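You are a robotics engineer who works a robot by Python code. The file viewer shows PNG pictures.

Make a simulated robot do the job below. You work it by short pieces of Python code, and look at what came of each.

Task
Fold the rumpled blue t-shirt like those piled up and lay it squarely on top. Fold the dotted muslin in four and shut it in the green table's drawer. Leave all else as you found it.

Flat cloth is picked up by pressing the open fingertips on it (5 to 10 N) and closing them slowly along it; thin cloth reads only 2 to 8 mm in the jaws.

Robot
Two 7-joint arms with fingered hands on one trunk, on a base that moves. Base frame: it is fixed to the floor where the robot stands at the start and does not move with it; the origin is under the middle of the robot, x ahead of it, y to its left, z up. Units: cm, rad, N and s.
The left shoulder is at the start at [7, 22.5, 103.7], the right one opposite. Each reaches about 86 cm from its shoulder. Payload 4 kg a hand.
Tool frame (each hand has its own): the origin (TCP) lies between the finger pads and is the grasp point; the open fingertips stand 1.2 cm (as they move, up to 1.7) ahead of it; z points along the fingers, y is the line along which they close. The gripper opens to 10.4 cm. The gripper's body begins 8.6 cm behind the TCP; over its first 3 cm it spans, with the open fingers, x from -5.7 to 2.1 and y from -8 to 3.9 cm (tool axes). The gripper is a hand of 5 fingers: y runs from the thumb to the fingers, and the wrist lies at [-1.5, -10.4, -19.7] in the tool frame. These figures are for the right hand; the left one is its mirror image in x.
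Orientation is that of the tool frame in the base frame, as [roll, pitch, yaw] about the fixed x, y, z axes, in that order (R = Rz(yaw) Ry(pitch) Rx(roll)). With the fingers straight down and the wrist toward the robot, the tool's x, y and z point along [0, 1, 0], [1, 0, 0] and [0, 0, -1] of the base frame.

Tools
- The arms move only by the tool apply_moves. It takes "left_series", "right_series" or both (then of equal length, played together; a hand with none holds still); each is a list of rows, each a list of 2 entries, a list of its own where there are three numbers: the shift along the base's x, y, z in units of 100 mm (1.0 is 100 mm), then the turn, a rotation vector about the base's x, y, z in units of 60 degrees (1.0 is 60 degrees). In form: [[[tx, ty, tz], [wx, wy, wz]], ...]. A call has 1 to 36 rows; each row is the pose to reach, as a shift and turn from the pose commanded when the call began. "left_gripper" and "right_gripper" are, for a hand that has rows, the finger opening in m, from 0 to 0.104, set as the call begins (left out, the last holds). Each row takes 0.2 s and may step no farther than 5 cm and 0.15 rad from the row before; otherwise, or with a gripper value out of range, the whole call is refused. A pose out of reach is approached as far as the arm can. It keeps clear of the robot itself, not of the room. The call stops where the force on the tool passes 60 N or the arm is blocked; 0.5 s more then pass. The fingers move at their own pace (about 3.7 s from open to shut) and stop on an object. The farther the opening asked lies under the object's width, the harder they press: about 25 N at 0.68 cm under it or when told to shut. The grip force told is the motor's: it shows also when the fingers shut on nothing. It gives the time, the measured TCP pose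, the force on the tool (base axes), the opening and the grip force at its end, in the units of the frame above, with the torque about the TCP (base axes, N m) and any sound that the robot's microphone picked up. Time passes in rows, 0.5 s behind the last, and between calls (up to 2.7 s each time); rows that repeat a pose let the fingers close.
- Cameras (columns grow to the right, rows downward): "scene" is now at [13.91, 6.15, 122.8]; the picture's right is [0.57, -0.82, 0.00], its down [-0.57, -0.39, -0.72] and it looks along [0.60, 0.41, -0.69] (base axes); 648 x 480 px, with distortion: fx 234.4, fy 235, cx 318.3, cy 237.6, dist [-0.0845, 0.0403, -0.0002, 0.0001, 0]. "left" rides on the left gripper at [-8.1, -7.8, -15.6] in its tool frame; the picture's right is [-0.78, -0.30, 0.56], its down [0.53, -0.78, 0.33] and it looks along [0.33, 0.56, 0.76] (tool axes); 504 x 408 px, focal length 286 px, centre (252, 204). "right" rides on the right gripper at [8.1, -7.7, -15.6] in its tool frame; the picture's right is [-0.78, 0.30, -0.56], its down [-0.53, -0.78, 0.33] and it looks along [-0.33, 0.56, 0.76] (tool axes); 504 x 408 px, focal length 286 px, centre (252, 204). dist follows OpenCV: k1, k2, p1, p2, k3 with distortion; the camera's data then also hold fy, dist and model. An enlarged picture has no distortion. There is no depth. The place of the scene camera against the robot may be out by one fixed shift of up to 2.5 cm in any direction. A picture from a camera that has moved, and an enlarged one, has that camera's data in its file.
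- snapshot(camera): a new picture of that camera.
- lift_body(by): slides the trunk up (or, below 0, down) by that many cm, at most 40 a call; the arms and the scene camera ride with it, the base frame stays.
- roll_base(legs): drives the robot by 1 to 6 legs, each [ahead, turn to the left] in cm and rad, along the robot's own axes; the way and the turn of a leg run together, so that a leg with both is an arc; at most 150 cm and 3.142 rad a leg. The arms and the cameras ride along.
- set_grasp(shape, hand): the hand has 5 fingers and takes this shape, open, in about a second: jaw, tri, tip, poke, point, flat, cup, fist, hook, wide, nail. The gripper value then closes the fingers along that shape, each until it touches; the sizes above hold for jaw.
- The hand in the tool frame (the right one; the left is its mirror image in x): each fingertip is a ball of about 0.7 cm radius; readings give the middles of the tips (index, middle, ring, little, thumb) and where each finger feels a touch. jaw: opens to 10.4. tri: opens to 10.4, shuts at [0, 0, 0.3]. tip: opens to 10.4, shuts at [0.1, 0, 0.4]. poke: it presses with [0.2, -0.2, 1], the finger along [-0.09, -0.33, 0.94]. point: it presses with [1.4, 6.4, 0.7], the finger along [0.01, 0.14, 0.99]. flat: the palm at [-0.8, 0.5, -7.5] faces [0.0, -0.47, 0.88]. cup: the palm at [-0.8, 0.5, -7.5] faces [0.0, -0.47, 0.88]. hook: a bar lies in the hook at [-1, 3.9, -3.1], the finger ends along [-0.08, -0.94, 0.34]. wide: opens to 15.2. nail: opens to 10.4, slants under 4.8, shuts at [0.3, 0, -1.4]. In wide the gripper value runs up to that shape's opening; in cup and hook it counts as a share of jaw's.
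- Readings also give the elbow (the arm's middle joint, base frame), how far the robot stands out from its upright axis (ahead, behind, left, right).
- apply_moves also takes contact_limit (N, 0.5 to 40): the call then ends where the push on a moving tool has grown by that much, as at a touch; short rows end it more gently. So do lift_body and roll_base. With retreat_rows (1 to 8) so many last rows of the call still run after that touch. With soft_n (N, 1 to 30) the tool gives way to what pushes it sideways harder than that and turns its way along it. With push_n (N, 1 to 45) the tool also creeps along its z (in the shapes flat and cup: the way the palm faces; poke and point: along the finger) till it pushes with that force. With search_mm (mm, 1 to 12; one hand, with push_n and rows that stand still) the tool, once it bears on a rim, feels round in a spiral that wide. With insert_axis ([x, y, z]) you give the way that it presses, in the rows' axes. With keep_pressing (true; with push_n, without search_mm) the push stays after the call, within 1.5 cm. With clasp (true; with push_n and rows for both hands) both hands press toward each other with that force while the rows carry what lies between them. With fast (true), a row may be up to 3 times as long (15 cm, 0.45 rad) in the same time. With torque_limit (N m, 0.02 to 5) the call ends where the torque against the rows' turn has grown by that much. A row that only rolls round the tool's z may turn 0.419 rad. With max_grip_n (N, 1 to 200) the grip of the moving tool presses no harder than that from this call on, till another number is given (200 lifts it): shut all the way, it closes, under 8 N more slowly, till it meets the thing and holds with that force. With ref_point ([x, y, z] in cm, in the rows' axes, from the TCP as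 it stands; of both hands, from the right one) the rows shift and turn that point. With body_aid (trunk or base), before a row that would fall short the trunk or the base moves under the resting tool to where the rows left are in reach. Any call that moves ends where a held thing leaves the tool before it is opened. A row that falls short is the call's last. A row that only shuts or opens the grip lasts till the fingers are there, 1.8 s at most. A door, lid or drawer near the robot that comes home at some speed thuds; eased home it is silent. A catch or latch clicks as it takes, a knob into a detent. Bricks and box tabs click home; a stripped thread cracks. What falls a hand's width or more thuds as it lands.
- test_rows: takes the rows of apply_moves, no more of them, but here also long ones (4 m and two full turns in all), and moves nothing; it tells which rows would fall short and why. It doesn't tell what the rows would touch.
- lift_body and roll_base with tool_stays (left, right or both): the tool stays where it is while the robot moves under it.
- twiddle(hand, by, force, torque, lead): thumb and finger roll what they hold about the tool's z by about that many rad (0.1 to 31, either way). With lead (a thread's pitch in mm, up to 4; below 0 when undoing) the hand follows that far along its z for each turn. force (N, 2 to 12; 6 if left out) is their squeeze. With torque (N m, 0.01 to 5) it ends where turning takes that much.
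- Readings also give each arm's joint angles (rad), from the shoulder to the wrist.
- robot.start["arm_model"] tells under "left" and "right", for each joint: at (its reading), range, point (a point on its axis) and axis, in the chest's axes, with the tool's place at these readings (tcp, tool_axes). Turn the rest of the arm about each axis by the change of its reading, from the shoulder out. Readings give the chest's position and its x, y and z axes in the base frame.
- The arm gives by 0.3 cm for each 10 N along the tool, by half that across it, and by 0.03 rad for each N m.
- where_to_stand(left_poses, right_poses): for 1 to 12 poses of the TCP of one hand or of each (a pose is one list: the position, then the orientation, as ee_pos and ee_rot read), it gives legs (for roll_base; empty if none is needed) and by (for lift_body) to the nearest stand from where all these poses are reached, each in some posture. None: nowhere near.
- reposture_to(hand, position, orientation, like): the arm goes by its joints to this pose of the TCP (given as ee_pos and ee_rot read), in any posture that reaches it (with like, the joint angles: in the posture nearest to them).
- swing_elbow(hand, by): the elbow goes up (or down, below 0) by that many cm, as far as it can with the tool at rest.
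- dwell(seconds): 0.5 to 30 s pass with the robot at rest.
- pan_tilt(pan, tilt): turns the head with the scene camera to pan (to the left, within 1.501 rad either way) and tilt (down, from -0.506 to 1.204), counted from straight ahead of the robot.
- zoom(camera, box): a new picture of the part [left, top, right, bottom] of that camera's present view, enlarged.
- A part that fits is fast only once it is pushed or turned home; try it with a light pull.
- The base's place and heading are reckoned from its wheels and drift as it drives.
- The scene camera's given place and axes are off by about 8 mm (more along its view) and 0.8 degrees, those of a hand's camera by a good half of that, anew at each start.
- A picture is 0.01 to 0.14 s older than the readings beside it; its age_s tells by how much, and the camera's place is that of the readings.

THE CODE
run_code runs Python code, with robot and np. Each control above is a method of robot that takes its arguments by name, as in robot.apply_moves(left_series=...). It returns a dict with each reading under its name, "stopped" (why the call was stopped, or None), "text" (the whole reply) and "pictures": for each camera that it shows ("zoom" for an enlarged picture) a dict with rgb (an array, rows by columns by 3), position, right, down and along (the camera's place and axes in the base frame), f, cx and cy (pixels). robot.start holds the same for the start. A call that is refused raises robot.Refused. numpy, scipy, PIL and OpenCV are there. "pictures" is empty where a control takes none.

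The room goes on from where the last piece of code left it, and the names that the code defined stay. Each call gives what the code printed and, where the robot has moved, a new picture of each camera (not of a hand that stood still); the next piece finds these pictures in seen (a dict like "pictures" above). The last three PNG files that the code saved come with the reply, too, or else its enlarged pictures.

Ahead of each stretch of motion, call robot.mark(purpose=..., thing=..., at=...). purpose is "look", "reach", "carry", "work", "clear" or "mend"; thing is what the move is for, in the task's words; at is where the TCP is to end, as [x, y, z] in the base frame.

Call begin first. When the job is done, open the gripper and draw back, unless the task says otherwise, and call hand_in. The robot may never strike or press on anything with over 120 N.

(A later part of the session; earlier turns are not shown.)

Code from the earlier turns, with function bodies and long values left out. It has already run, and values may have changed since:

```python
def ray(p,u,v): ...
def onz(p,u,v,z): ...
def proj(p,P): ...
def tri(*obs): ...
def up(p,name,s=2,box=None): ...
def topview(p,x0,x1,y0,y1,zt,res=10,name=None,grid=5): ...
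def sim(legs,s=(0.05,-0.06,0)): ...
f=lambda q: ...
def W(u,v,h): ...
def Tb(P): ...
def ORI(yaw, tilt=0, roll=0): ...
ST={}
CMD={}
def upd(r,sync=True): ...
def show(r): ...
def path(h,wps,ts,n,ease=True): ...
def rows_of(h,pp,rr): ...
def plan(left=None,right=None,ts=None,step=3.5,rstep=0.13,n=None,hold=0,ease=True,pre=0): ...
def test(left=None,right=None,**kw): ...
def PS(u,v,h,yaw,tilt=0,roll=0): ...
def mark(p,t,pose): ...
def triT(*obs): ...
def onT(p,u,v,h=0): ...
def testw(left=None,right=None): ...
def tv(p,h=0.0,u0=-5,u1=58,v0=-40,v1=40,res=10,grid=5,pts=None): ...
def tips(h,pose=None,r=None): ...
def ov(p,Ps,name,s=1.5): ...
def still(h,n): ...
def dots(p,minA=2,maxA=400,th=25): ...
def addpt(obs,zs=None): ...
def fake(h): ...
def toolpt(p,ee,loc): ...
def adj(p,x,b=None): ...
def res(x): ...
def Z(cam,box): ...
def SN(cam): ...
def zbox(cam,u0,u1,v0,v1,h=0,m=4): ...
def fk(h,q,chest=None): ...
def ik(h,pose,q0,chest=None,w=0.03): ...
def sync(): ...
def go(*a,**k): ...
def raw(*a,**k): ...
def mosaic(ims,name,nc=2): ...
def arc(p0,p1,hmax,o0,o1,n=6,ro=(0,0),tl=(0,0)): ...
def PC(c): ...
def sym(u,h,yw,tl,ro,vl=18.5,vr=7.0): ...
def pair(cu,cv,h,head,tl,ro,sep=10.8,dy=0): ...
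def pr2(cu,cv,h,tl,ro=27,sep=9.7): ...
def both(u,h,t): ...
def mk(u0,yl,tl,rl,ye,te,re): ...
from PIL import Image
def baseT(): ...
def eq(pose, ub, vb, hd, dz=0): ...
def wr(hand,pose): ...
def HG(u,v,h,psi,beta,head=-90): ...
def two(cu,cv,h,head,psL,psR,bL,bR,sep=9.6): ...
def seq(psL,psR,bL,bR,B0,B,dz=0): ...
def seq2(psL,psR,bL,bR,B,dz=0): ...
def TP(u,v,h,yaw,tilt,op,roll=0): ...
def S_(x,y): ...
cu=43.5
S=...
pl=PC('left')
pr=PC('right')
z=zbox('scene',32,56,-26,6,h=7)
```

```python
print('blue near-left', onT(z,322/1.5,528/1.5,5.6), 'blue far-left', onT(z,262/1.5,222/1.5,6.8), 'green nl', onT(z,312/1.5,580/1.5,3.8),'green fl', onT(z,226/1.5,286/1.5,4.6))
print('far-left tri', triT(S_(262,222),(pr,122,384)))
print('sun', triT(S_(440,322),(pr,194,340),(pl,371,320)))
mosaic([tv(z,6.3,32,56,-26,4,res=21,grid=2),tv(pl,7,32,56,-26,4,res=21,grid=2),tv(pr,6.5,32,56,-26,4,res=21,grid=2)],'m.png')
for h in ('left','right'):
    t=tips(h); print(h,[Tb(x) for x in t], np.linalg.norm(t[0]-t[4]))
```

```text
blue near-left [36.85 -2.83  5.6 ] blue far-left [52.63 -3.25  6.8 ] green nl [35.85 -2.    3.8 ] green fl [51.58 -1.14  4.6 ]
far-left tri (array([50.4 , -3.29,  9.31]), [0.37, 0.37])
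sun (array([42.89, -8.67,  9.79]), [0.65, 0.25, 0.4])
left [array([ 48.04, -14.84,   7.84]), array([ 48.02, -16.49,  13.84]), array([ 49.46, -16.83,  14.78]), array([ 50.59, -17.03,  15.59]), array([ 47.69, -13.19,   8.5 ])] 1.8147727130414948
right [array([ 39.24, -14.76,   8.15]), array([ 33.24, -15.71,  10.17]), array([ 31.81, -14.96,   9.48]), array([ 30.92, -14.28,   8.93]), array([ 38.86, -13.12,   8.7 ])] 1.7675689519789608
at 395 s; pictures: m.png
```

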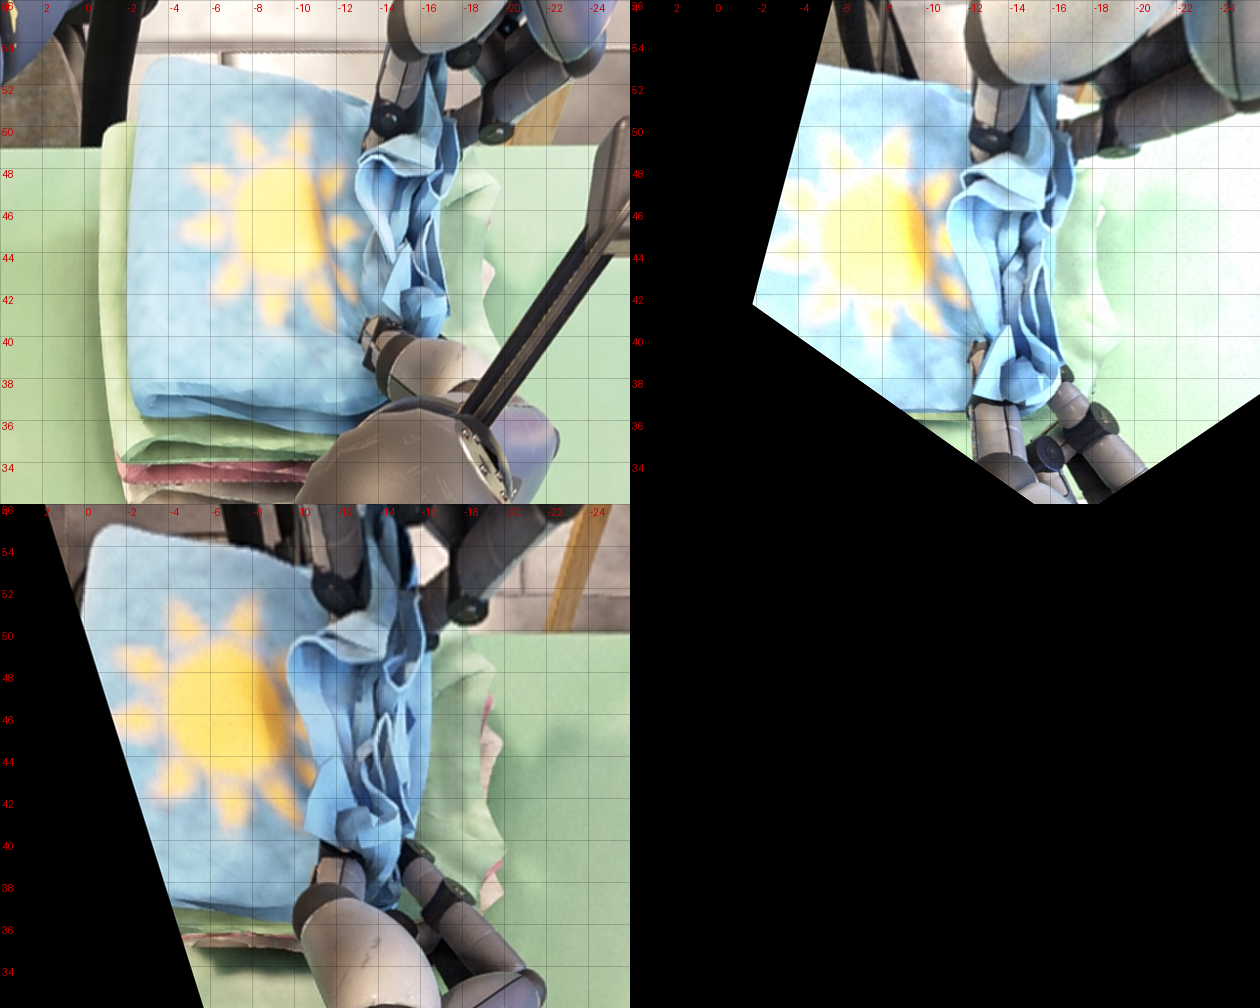

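```python
def THG(u,v,h,psi,beta,op):
    p,R=HG(u,v,h,psi,beta)
    return (p+R.apply([0,(op+1.4)/2,-0.35]),R)
L=[THG(48.2,-13.2,9.0,10,14,2.2),THG(48.2,-13.6,9.9,10,8,3.8),THG(48.1,-16.3,9.7,11,4,3.8),THG(48.0,-19,8.7,12,2,3.8),THG(48,-21.5,8.8,13,0,3.8),THG(47,-22,12.5,13,0,3.8)]
R=[THG(39.1,-13.2,9.1,60,24,2.2),THG(39.1,-13.6,9.9,60,14,3.8),THG(39.1,-16.3,9.7,60,10,3.8),THG(39.1,-19,8.7,60,8,3.8),THG(39.1,-21.5,8.8,61,8,3.8),THG(37,-22.5,12.5,61,8,3.8)]
mark('clear','blue t-shirt: let go and smooth the collar',L[-1])
r=go(left=L,right=R,ts=[1,2,3,4,5,6],n=18,lg=3.8,rg=3.8,ease=False)
pl=PC('left'); pr=PC('right')
Image.fromarray(pl['rgb']).resize((1008,816)).save('l.png')
Image.fromarray(pr['rgb']).resize((1008,816)).save('r.png')
z=zbox('scene',32,56,-26,6,h=7)
Image.fromarray(z['rgb']).resize((972,720)).save('s.png')
```

```text
t=399.2 stopped=None
 left: T[ 46.98 -24.61  12.82] F[-0.1, -0.1, 0.1] w=3.71 g=0.1 q=[ 1.26 -0.01 -1.16  0.81  1.27 -0.99 -0.7 ] elb=[25.74 11.04 31.3 ]
 right: T[ 36.72 -25.12  12.41] F[0.5, -2.1, 2.7] w=3.98 g=0.1 q=[ 0.53  0.38 -0.95  1.93 -0.4  -1.63  2.61] elb=[ -2.85 -36.67  14.1 ]
  > left joints allow a turn about the tool's z of: [0.349, -1.92]
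  > right joints allow a turn about the tool's z of: [1.396, -3.84]
at 399 s; pictures: scene, right, left, l.png, r.png, s.png
```

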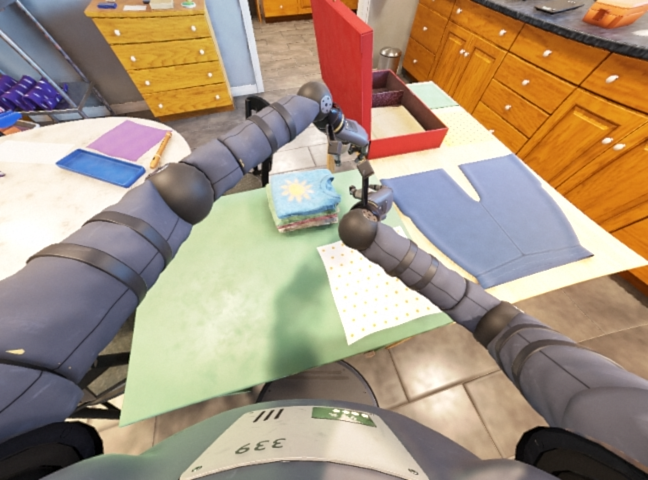

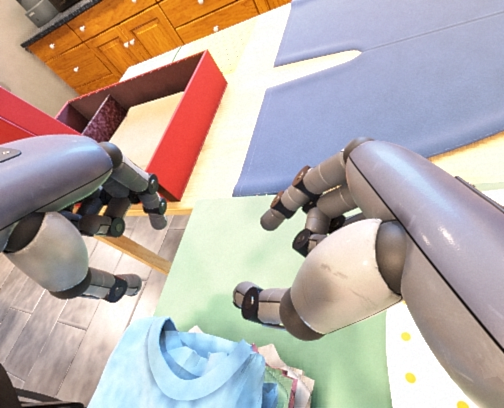

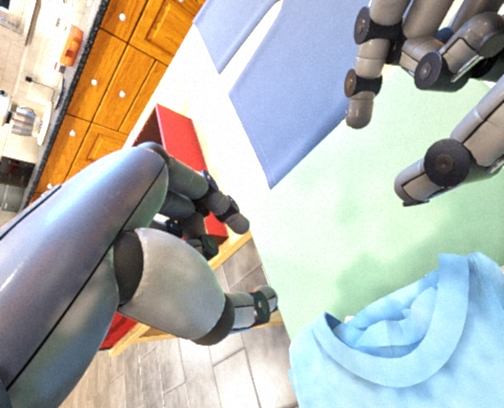

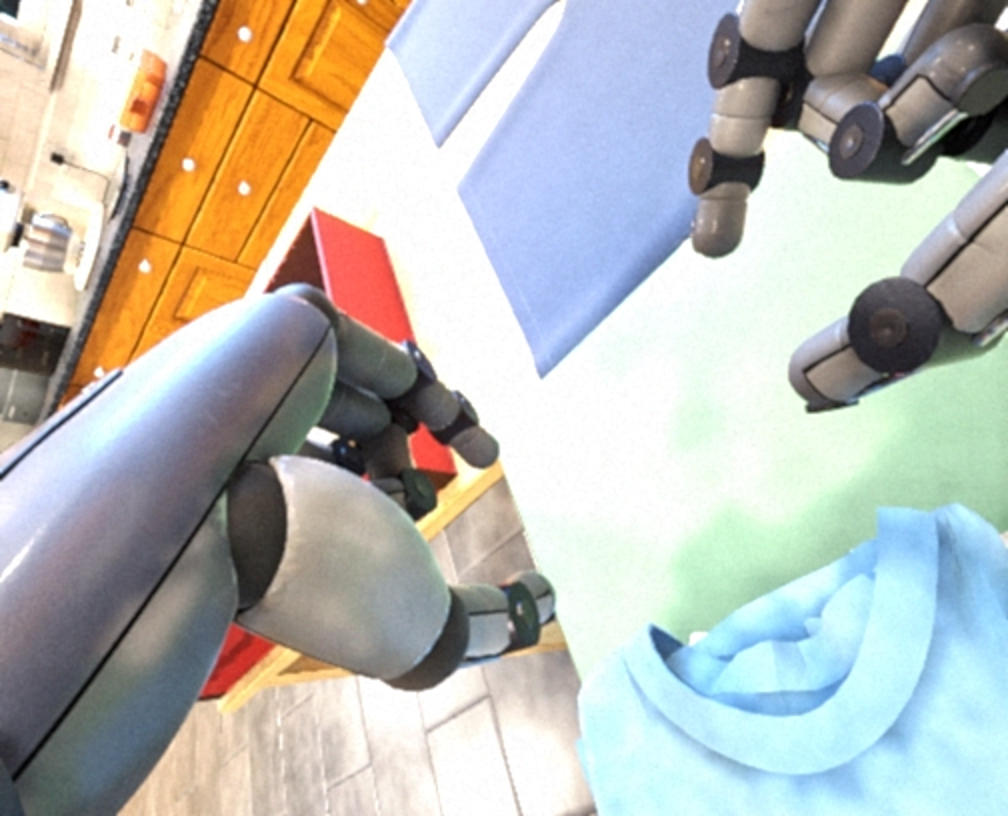

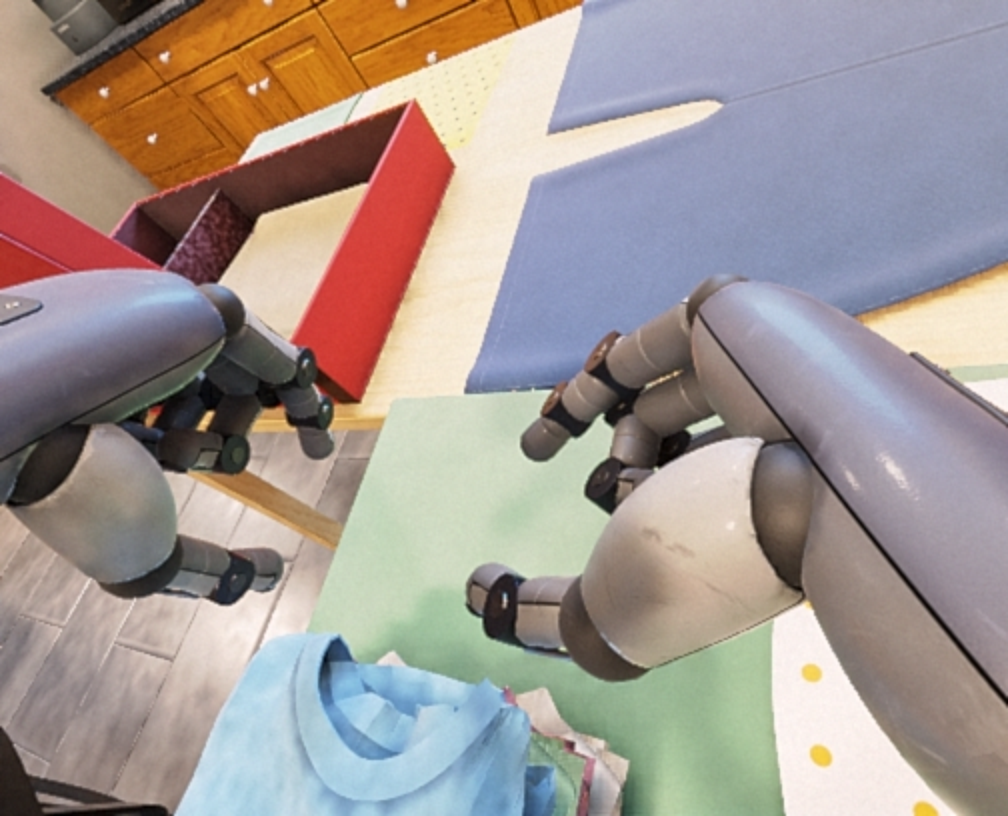

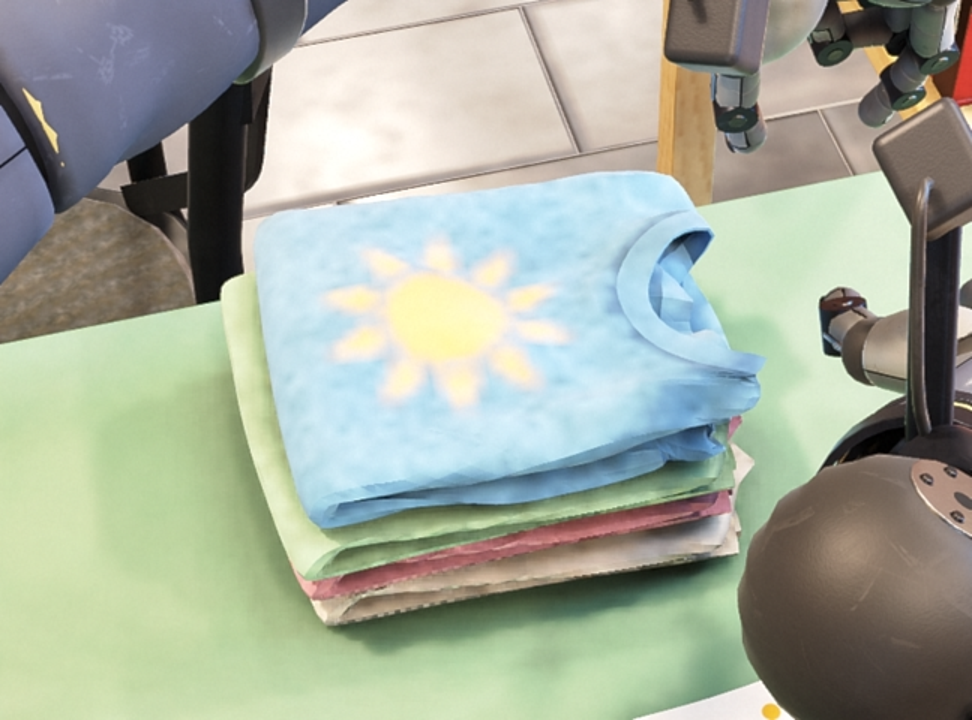

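```python
print('far tip', triT(S_(713,233),(pl,325,312),(pr,169,318)))
print('near tip', triT(S_(764,358),(pl,465,254),(pr,248,343)))
print('neck bottom', triT(S_(618,290),(pl,404,386)))
zm=zbox('scene',-3,33,-42,-7)
mosaic([tv(z,7.5,32,56,-26,4,res=21,grid=2),tv(zm,0.1,-2,33,-41,-8,res=19,grid=2)],'m.png')
```

```text
far tip (array([ 45.39, -20.34,   9.03]), [0.76, 0.41, 0.36])
near tip (array([ 37.3 , -19.77,   9.9 ]), [0.64, 0.44, 0.28])
neck bottom (array([ 42.95, -15.83,   9.12]), [0.5, 0.5])
at 399 s; pictures: m.png
```

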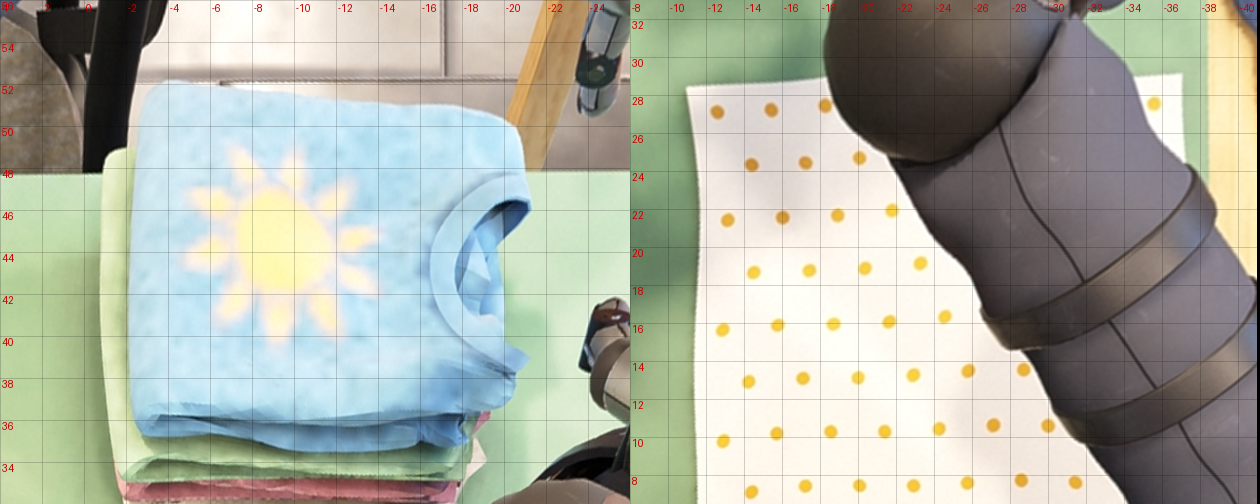

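```python
L=[PS(42,-28,13,-90,0,12),PS(33,-33,10,-90,0,12),PS(27.4,-35.4,4,-90,0,10)]
R=[PS(27,-30,12,-35,0,42),PS(13,-34.5,10,35,0,15),PS(4.8,-35.4,4,90,0,0)]
testw(left=L+[PS(27.3,-35.5,1,-90,0,10),PS(27,-24,13,-90,0,10),PS(26.7,-14,2,-90,0,10)],right=R+[PS(4.7,-35.5,1,90),PS(4.5,-24,13,90),PS(4.2,-14,2,90)])
```

```text
right hand would fall short: row 3, 4, 5, 6 (row 3: joint 4 at its end (1 is at the shoulder); short by 6.8 cm and 3.578 rad; another posture of the arm reaches the last pose; with body_aid the robot looks for a place from which the rows are in reach)
at 399 s; pictures: scene
```

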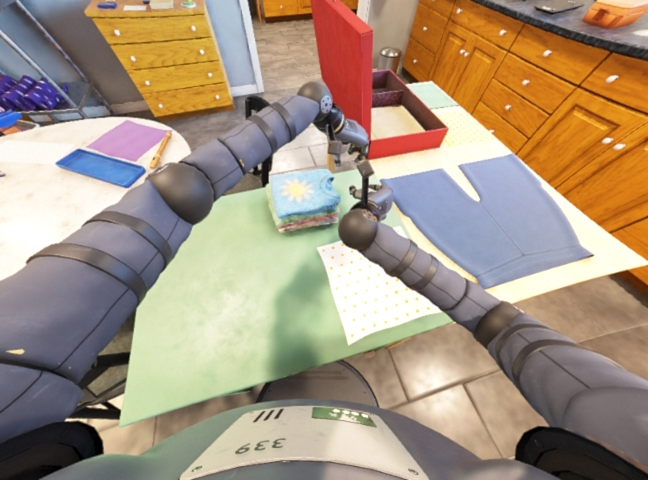

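```python
def rowsU(hand,poses):
    p0,R0=CMD[hand]; out=[]; prev=np.zeros(3)
    for p,R in poses:
        w=(R*R0.inv()).as_rotvec(); a=np.linalg.norm(w)
        if a>1e-6:
            alt=w*(1-2*np.pi/a)
            if np.linalg.norm(alt-prev)<np.linalg.norm(w-prev): w=alt
        prev=w
        out.append([list((np.array(p)-p0)/10),list(w/np.radians(60))])
    return out
def testU(left=None,right=None):
    k={}
    if left: k['left_series']=rowsU('left',left)
    if right: k['right_series']=rowsU('right',right)
    t=robot.test_rows(**k)['text']; print('\n'.join(l for l in t.split('\n') if 'fingertips' not in l))
Lx=L+[PS(27.3,-35.5,1,-90,0,10),PS(27,-24,12,-90,0,10),PS(26.7,-14,2,-90,0,10)]
Rx=R+[PS(4.7,-35.5,1,90),PS(4.5,-24,12,90),PS(4.2,-14,2,90)]
testU(left=Lx,right=Rx)
for B,dz in (((-21,2.3,-15.2),0),((-16.9,1.2,-15.2),8),((-22,2.6,-15.2),4),((-25,3.4,-15.2),0)):
    print(B,dz)
    Lx=[PS(42,-28,13,-90,0,12),PS(33,-33,10,-90,0,20),PS(27.4,-35.4,4,-90,0,22),PS(27.3,-35.5,1,-90,0,22),PS(27,-24,12,-90,0,16),PS(26.7,-14,2,-90,0,10)]
    testU(left=[eq(p,*B,dz) for p in Lx],right=[eq(p,*B,dz) for p in Rx])
```

```text
every row is in reach
(-21, 2.3, -15.2) 0
every row is in reach
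(-16.9, 1.2, -15.2) 8
every row is in reach
(-22, 2.6, -15.2) 4
left hand would fall short: row 2, 4 (row 2: the arm would meet the robot's body; short by 1.0 cm and 0.017 rad; another posture of the arm reaches the last pose; with body_aid the robot looks for a place from which the rows are in reach)
(-25, 3.4, -15.2) 0
left hand would fall short: row 1, 2, 4 (row 1: the arm is stretched; short by 2.6 cm and 0.0 rad; another posture of the arm reaches the last pose; with body_aid the robot looks for a place from which the rows are in reach)
at 399 s; pictures: scene
```

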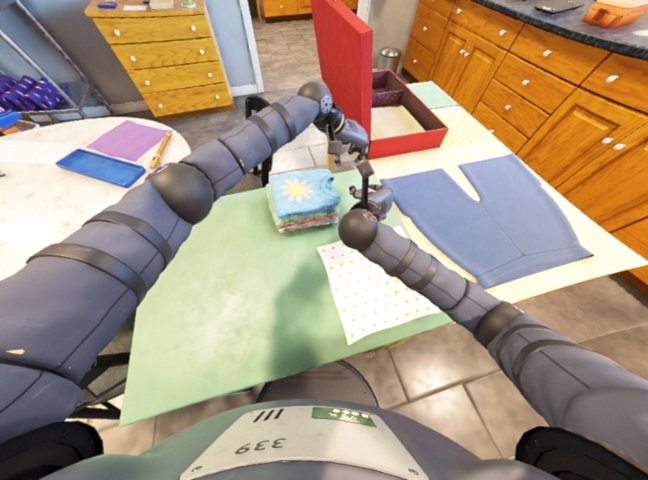

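```python
L=[PS(42,-28,13,-90,0,12),PS(33,-33,10,-90,0,12),PS(27.6,-35.2,5,-90,0,10)]
R=[PS(27,-30,12,-40,0,44),PS(14,-34,10,20,0,18),PS(5.2,-35.2,6,70,0,2)]
print(np.degrees((R[-1][1]*CMD['right'][1].inv()).magnitude()))
mark('reach','dotted muslin: right corners',L[-1])
r=go(left=L,right=R,ts=[1,2,3],lg=3.3,rg=3.3)
pl=PC('left'); pr=PC('right')
zm=zbox('scene',-3,33,-42,-7)
mosaic([tv(zm,0.1,-2,33,-42,-8,res=18,grid=2),tv(pl,0.1,-2,33,-42,-8,res=18,grid=2),tv(pr,0.1,-2,33,-42,-8,res=18,grid=2)],'m.png')
```

```text
166.54777849554887
t=406.4 stopped=None
 left: T[ 27.58 -35.21   5.01] F[0.9, 0.4, 0.0] w=3.3 g=0.1 q=[ 1.23 -0.18 -1.61  1.06  1.09 -0.78 -0.01] elb=[22.85  5.7  29.7 ]
 right: T[  5.17 -35.18   6.05] F[0.8, 0.2, 2.4] w=3.09 g=0.1 q=[ 0.75  1.56 -1.28  2.13  1.96 -0.83 -1.24] elb=[-22.87 -54.29  39.3 ]
  > left joints allow a turn about the tool's z of: [0.524, -0.873]
  > right joints allow a turn about the tool's z of: [0.524, -2.967]
at 406 s; pictures: scene, right, left, m.png
```

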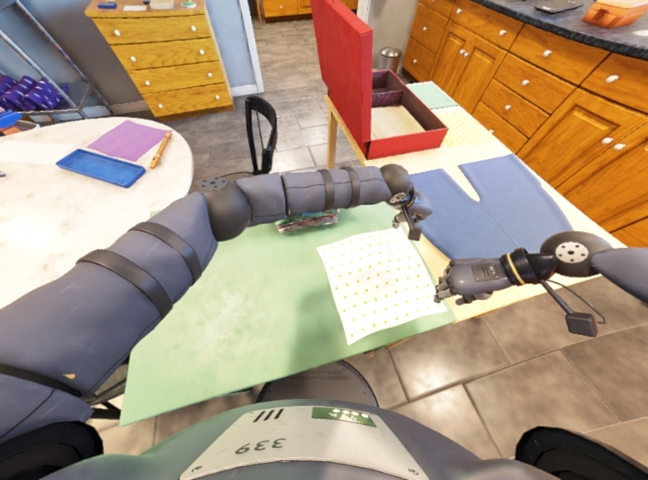

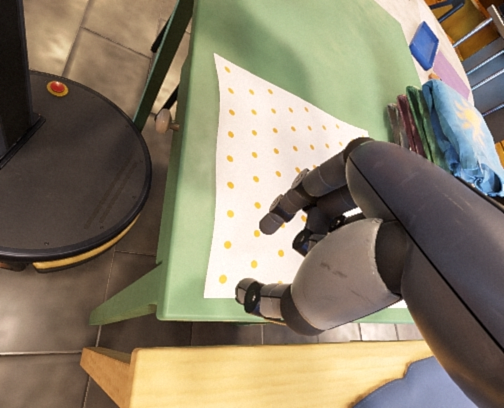

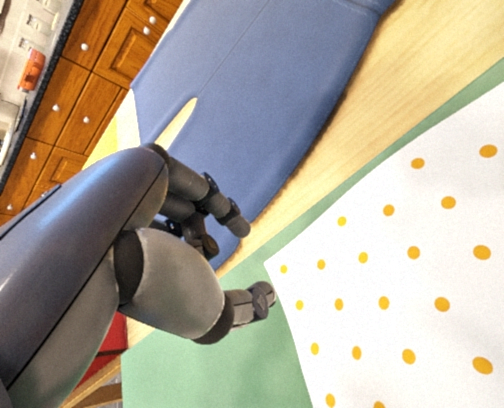

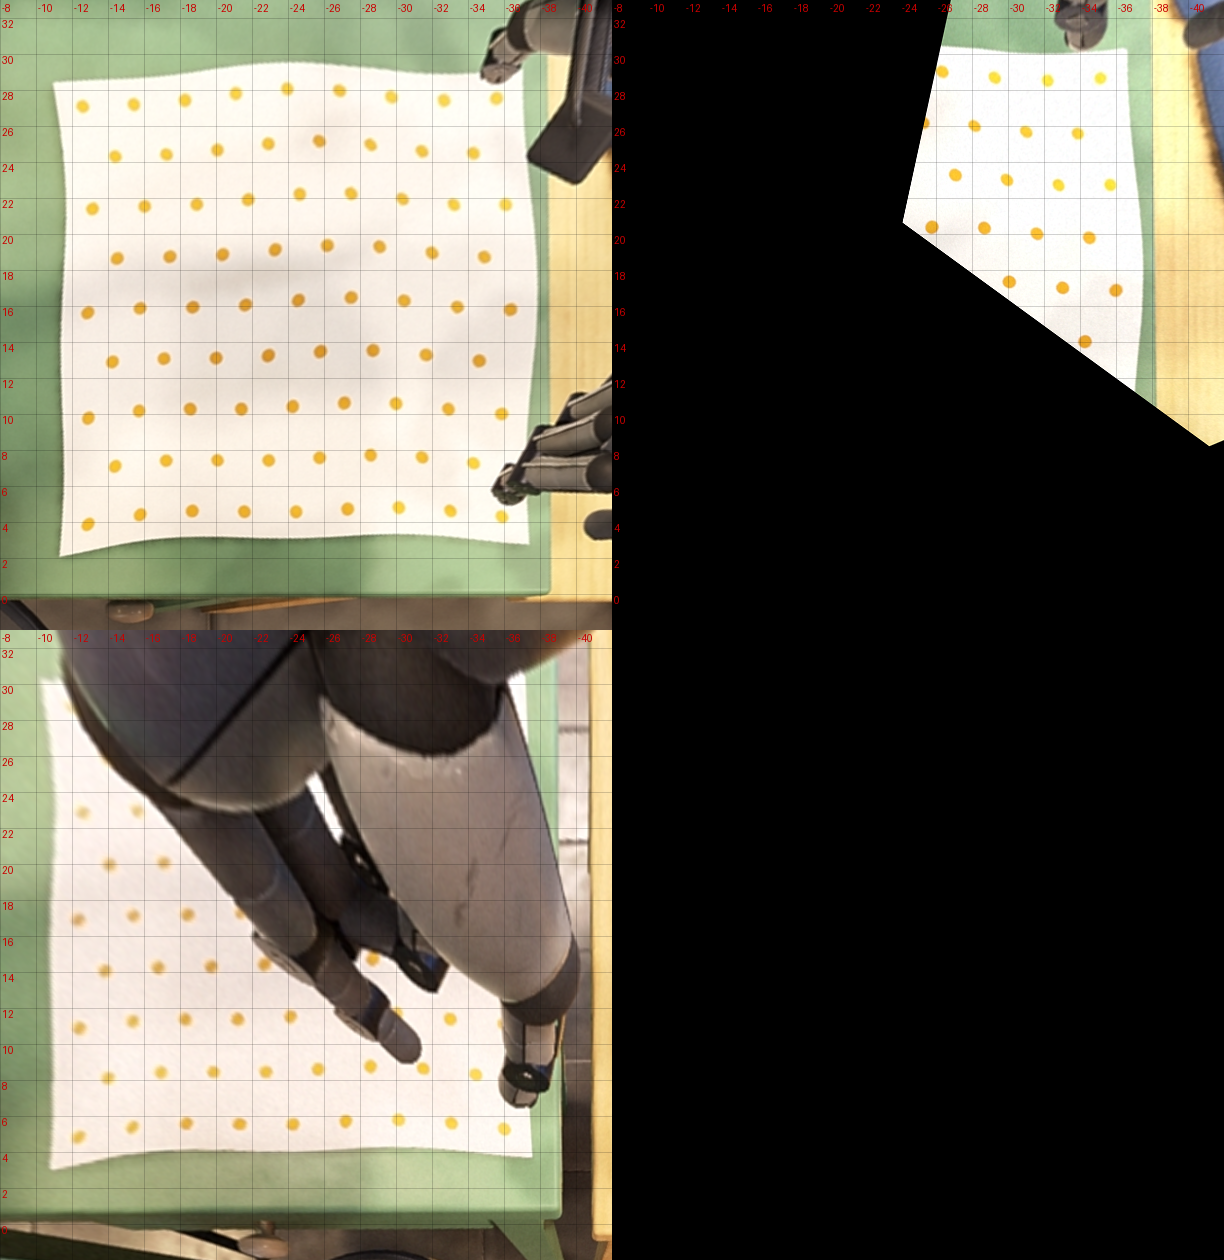

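```python
L=[PS(28.2,-35.1,3,-90,0,10),PS(28.3,-35.05,0.9,-90,0,10)]
R=[PS(5.6,-35.6,3,86),PS(5.6,-35.7,0.9,90)]
mark('reach','dotted muslin: right corners',L[-1])
r=go(left=L,right=R,ts=[1.4,2.4],n=7)
r=raw(['left','right'],9,lg=0,rg=0,push_n=6,max_grip_n=18)
mosaic([Image.fromarray(Z('left',[170,190,400,380])['rgb']),Image.fromarray(Z('right',[104,190,334,380])['rgb'])],'m.png')
for h in ('left','right'):
    t=tips(h); print(h,[Tb(x) for x in t[[0,4]]], np.linalg.norm(t[0]-t[4]))
zm=zbox('scene',-3,33,-42,-7)
tv(zm,0.1,-2,33,-42,-8,res=24,grid=2).save('b.png')
```

```text
t=408.5 stopped=None
 left: T[ 28.26 -35.09   0.99] F[0.6, -0.4, 3.6] w=3.33 g=0.0 q=[ 1.16 -0.21 -1.63  0.95  1.09 -0.71 -0.09] elb=[21.56  5.18 27.6 ]
 right: T[  5.64 -35.57   1.06] F[0.7, 0.3, 7.3] w=3.13 g=0.1 q=[ 0.72  1.39 -1.29  1.97  1.93 -0.99 -1.58] elb=[-19.15 -54.43  35.  ]
  > left joints allow a turn about the tool's z of: [0.349, -0.873]
  > right joints allow a turn about the tool's z of: [0.698, -2.967]
  left_touch: [[-0.25, 2.59, 1.21], None, None, None, [-0.25, -2.78, 1.25]]
  right_touch: [None, None, None, None, [0.32, -2.79, 1.24]]
t=412.4 stopped=None
 left: T[ 28.27 -35.16   1.12] F[-0.1, -1.8, 5.7] w=0.0 g=17.5 q=[ 1.16 -0.21 -1.62  0.95  1.1  -0.71 -0.09] elb=[21.57  5.18 27.7 ]
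 right: T[  5.53 -35.7    1.06] F[0.3, -1.7, 5.6] w=0.0 g=17.8 q=[ 0.72  1.4  -1.29  1.97  1.93 -0.99 -1.57] elb=[-19.25 -54.41  35.1 ]
  > left joints allow a turn about the tool's z of: [0.349, -0.873]
  > right joints allow a turn about the tool's z of: [0.698, -2.967]
left [array([ 28.24, -35.69,   0.57]), array([ 28.43, -34.35,   0.76])] 1.3673331708109757
right [array([  5.34, -35.43,   0.6 ]), array([  5.76, -36.2 ,   0.74])] 0.8882004278314652
at 412 s; pictures: scene, right, left, m.png, b.png
```

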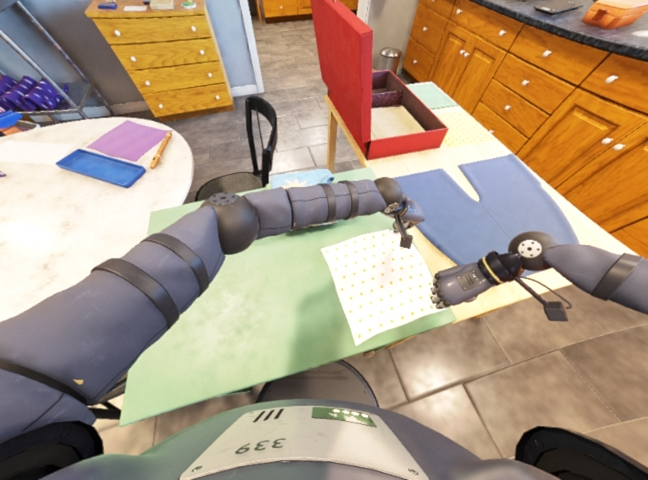

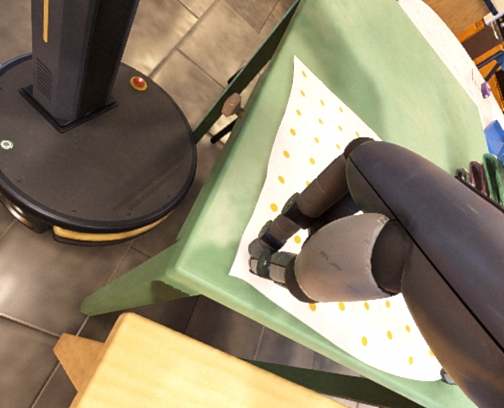

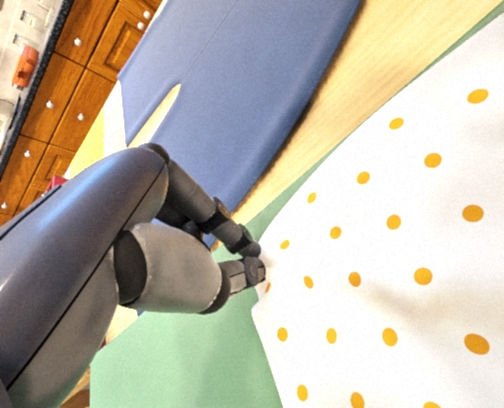

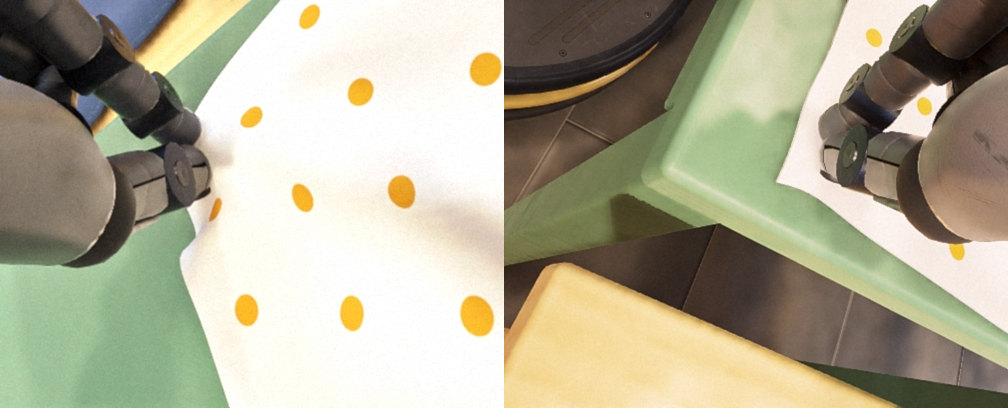

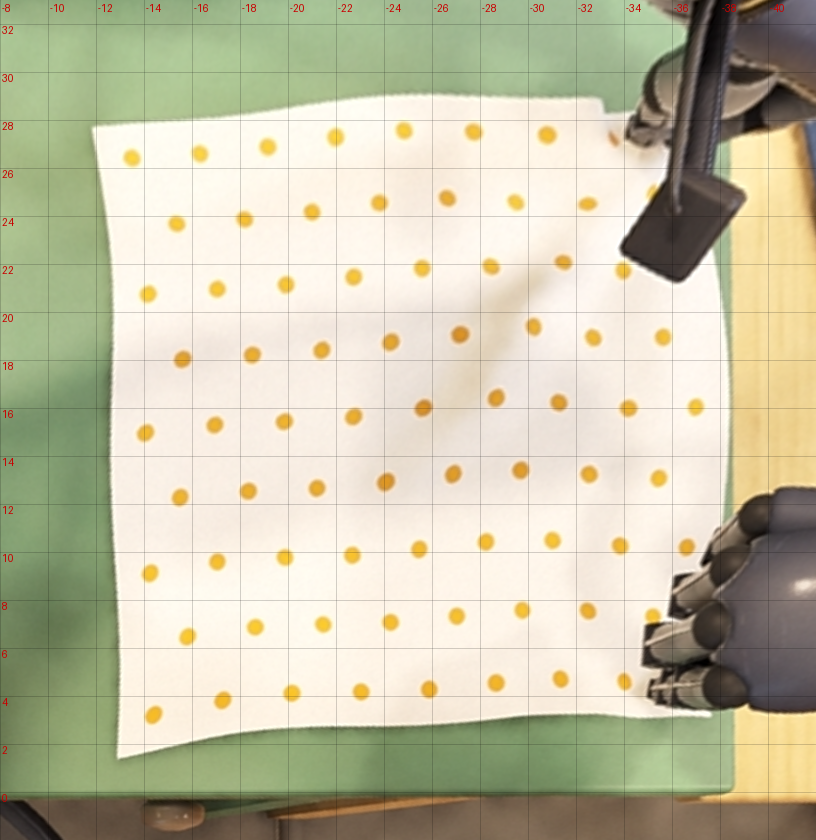

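```python
a=Z('right',[215,205,315,305]); b=zbox('scene',1,9,-39.5,-31,m=1)
mosaic([Image.fromarray(a['rgb']).resize((648,525)),Image.fromarray(b['rgb'])],'m.png')
print(ST['right_touch'],ST['left_touch'])
pr=PC('right'); tv(pr,0.1,-2,33,-42,-8,res=24,grid=2).save('b.png')
```

```text
[None, None, None, None, [0.32, -2.79, 1.24]] [[-0.25, 2.59, 1.21], None, None, None, [-0.25, -2.78, 1.25]]
at 412 s; pictures: m.png, b.png
```

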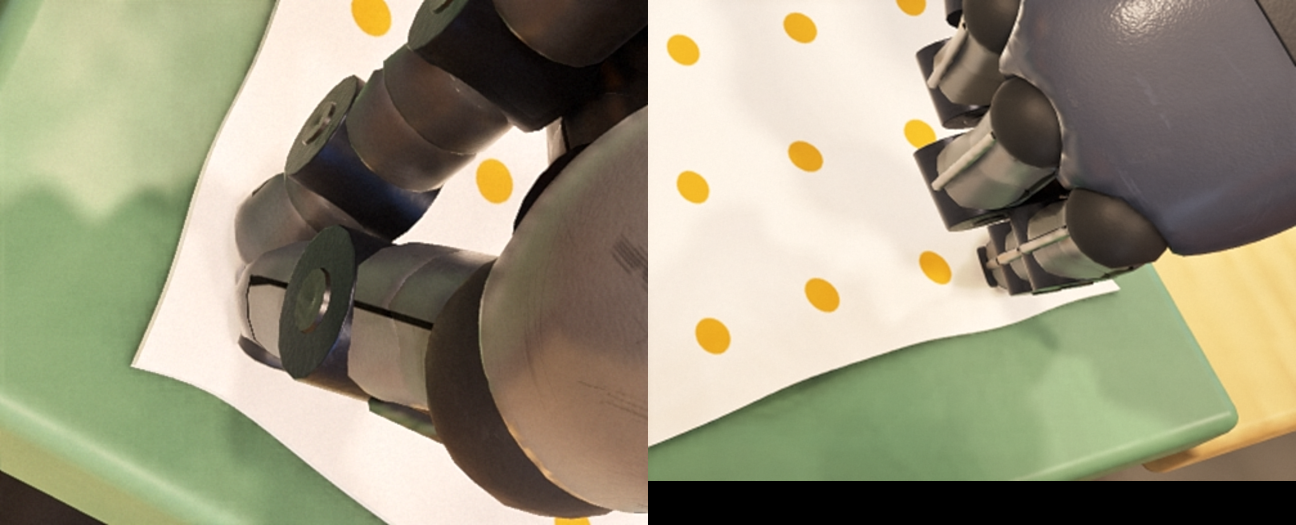

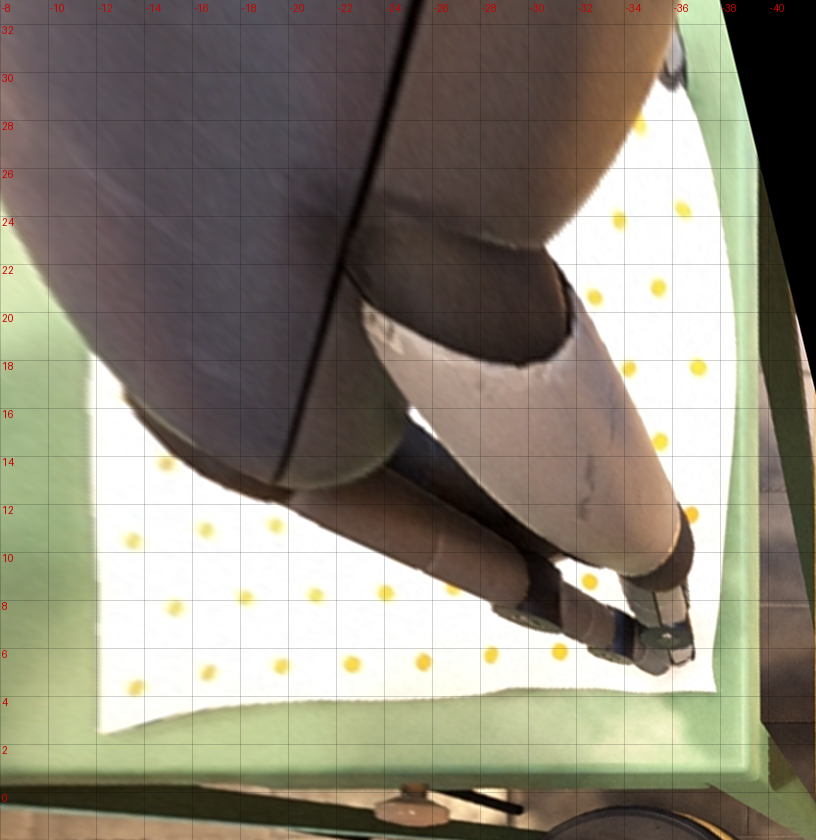

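```python
mark('work','dotted muslin: first fold',PS(27.4,-15,2,0))
r=go(left=[PS(28.2,-34.7,3.6,-90,0,10)],right=[PS(5.5,-35.2,3.6,90)],n=4)
a=Z('right',[150,170,370,350]); b=Z('left',[150,170,370,350])
mosaic([Image.fromarray(b['rgb']),Image.fromarray(a['rgb'])],'m.png')
zm=zbox('scene',-3,33,-42,-7)
tv(zm,0.1,-2,33,-42,-8,res=24,grid=2).save('b.png')
```

```text
t=413.7 stopped=None
 left: T[ 28.31 -34.59   3.44] F[-0.7, -0.8, -0.1] w=0.0 g=17.6 q=[ 1.19 -0.17 -1.6   1.04  1.08 -0.76 -0.04] elb=[22.61  6.14 28.7 ]
 right: T[  5.55 -35.23   3.68] F[0.6, 0.5, 1.6] w=0.0 g=3.0 q=[ 0.74  1.43 -1.26  2.03  1.94 -1.02 -1.52] elb=[-19.97 -54.51  36.2 ]
  > left joints allow a turn about the tool's z of: [0.524, -1.047]
  > right joints allow a turn about the tool's z of: [0.873, -2.618]
at 414 s; pictures: scene, right, left, m.png, b.png
```

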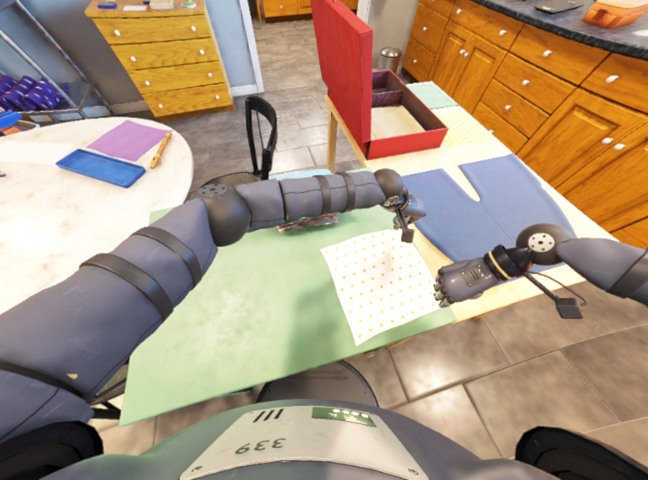

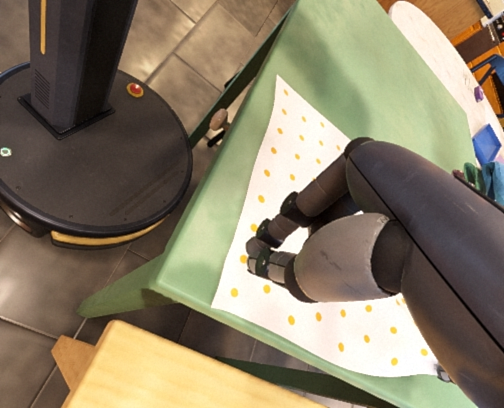

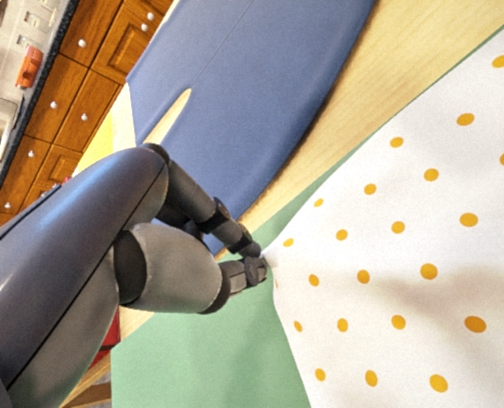

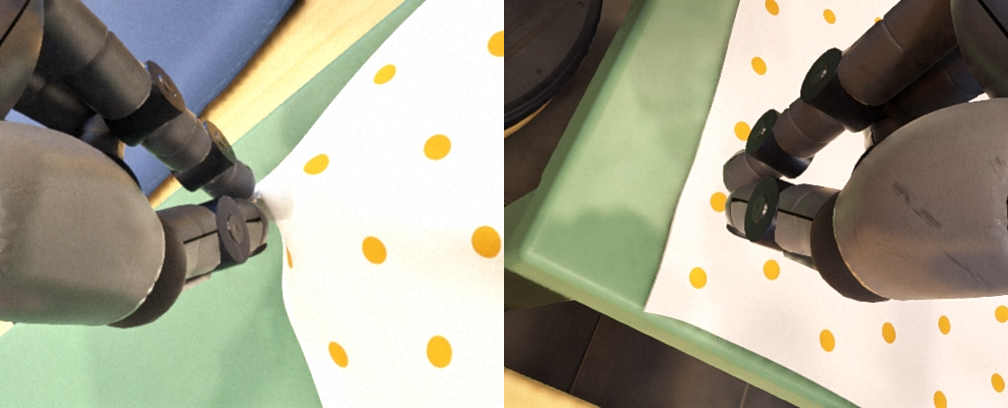

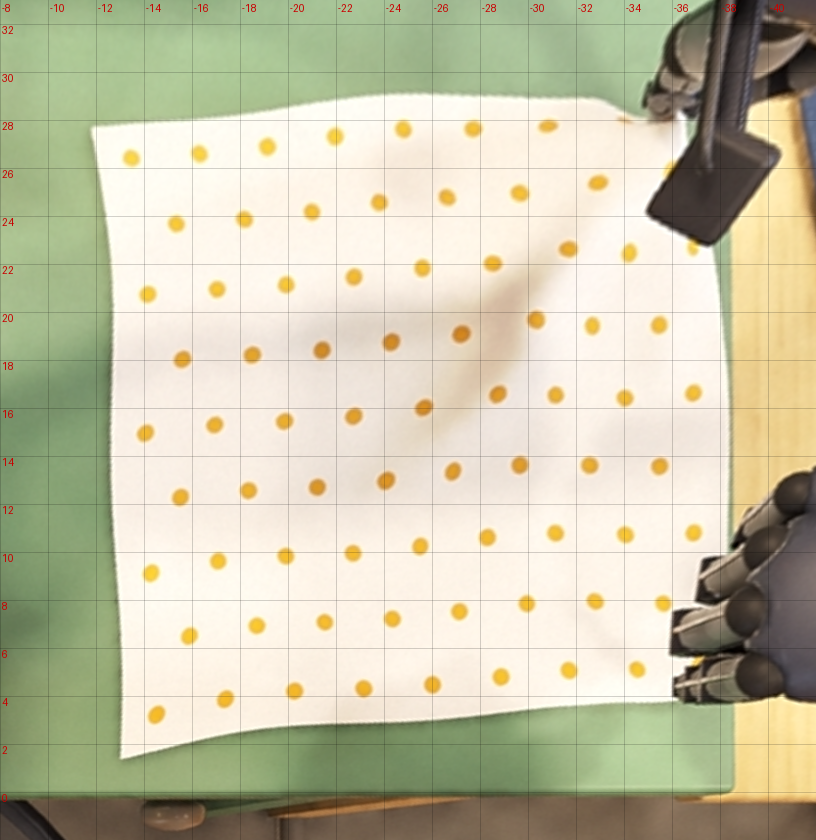

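```python
pr=PC('right'); print(onT(pr,211,306,0.1), onT(pr,226,245,0.1), onT(pr,270,340,0.1))
p=PS(6.5,-35.35,0.85,90,2)
mark('mend','dotted muslin: pinch the near right corner again',p)
r=go(right=[PS(6.2,-35.3,3.3,90,2),PS(6.5,-35.35,2.4,90,2),p],ts=[1,2,3],rg=4.0,n=8)
t=tips('right'); print([Tb(x) for x in t[[0,4]]], np.linalg.norm(t[0]-t[4]))
r=raw(['right'],10,rg=0,push_n=9.5,max_grip_n=18)
t=tips('right'); print([Tb(x) for x in t[[0,4]]], np.linalg.norm(t[0]-t[4]))
a=Z('right',[195,185,335,325]); b=zbox('scene',1,12,-39.5,-28,m=1)
mosaic([Image.fromarray(a['rgb']).resize((648,525)),Image.fromarray(b['rgb'])],'m.png')
```

```text
[  5.06 -38.92   0.1 ] [  4.43 -34.44   0.1 ] [ 10.54 -39.21   0.1 ]
t=415.8 stopped=None
 left: T[ 28.27 -34.54   3.42] F[-1.0, -0.5, -0.2] w=0.0 g=17.7 q=[ 1.19 -0.17 -1.61  1.03  1.08 -0.76 -0.05] elb=[22.61  6.14 28.7 ]
 right: T[  6.5  -35.3    1.17] F[1.2, -0.8, 11.1] w=4.03 g=0.1 q=[ 0.71  1.36 -1.27  1.93  1.97 -1.01 -1.59] elb=[-18.63 -54.3   34.4 ]
  > right joints allow a turn about the tool's z of: [0.873, -2.443]
[array([  6.52, -32.6 ,   0.88]), array([  6.44, -38.12,   0.79])] 5.521349472728563
t=420.0 stopped=None
 left: T[ 28.24 -34.58   3.42] F[-0.7, -0.8, 0.8] w=0.0 g=18.2 q=[ 1.19 -0.17 -1.61  1.03  1.08 -0.76 -0.04] elb=[22.61  6.14 28.6 ]
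 right: T[  6.54 -35.32   1.12] F[2.5, -2.3, 9.0] w=0.0 g=18.0 q=[ 0.71  1.36 -1.26  1.93  1.97 -1.01 -1.59] elb=[-18.53 -54.31  34.3 ]
  > right joints allow a turn about the tool's z of: [0.873, -2.443]
[array([  6.33, -34.92,   0.78]), array([  6.54, -36.37,   0.78])] 1.4659809002848578
at 420 s; pictures: scene, right, m.png
```

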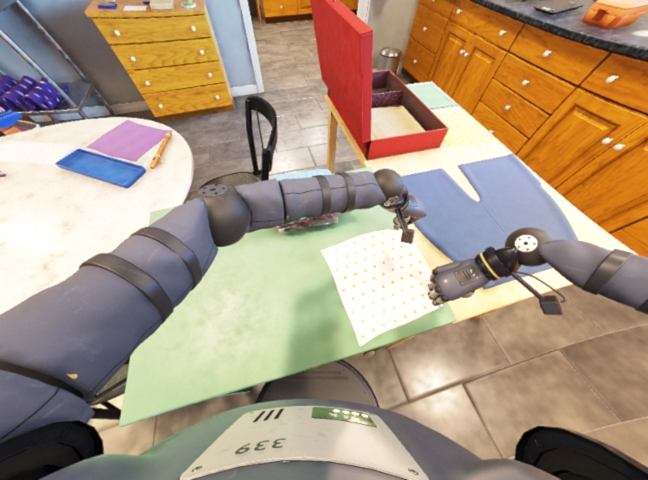

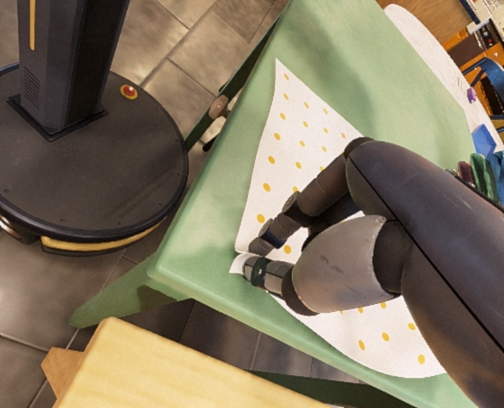

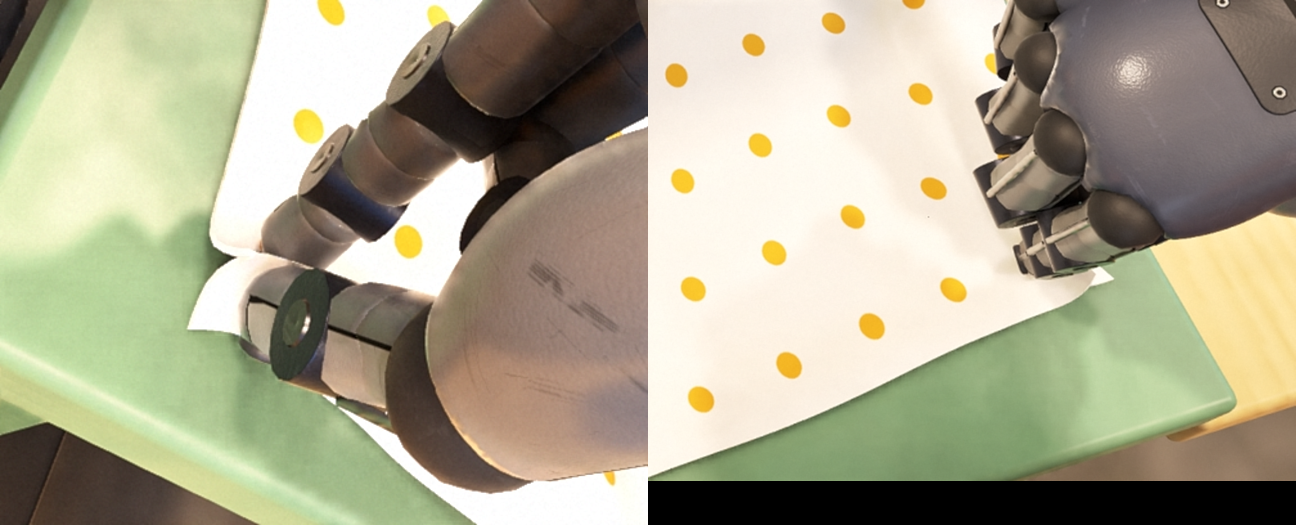

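```python
zm=zbox('scene',-3,33,-42,-7); pr=PC('right'); pl=PC('left')
mosaic([tv(zm,0.1,-2,33,-42,-8,res=18,grid=2),tv(pr,0.1,-2,33,-42,-8,res=18,grid=2)],'m.png')
```

```text
at 420 s; pictures: m.png
```

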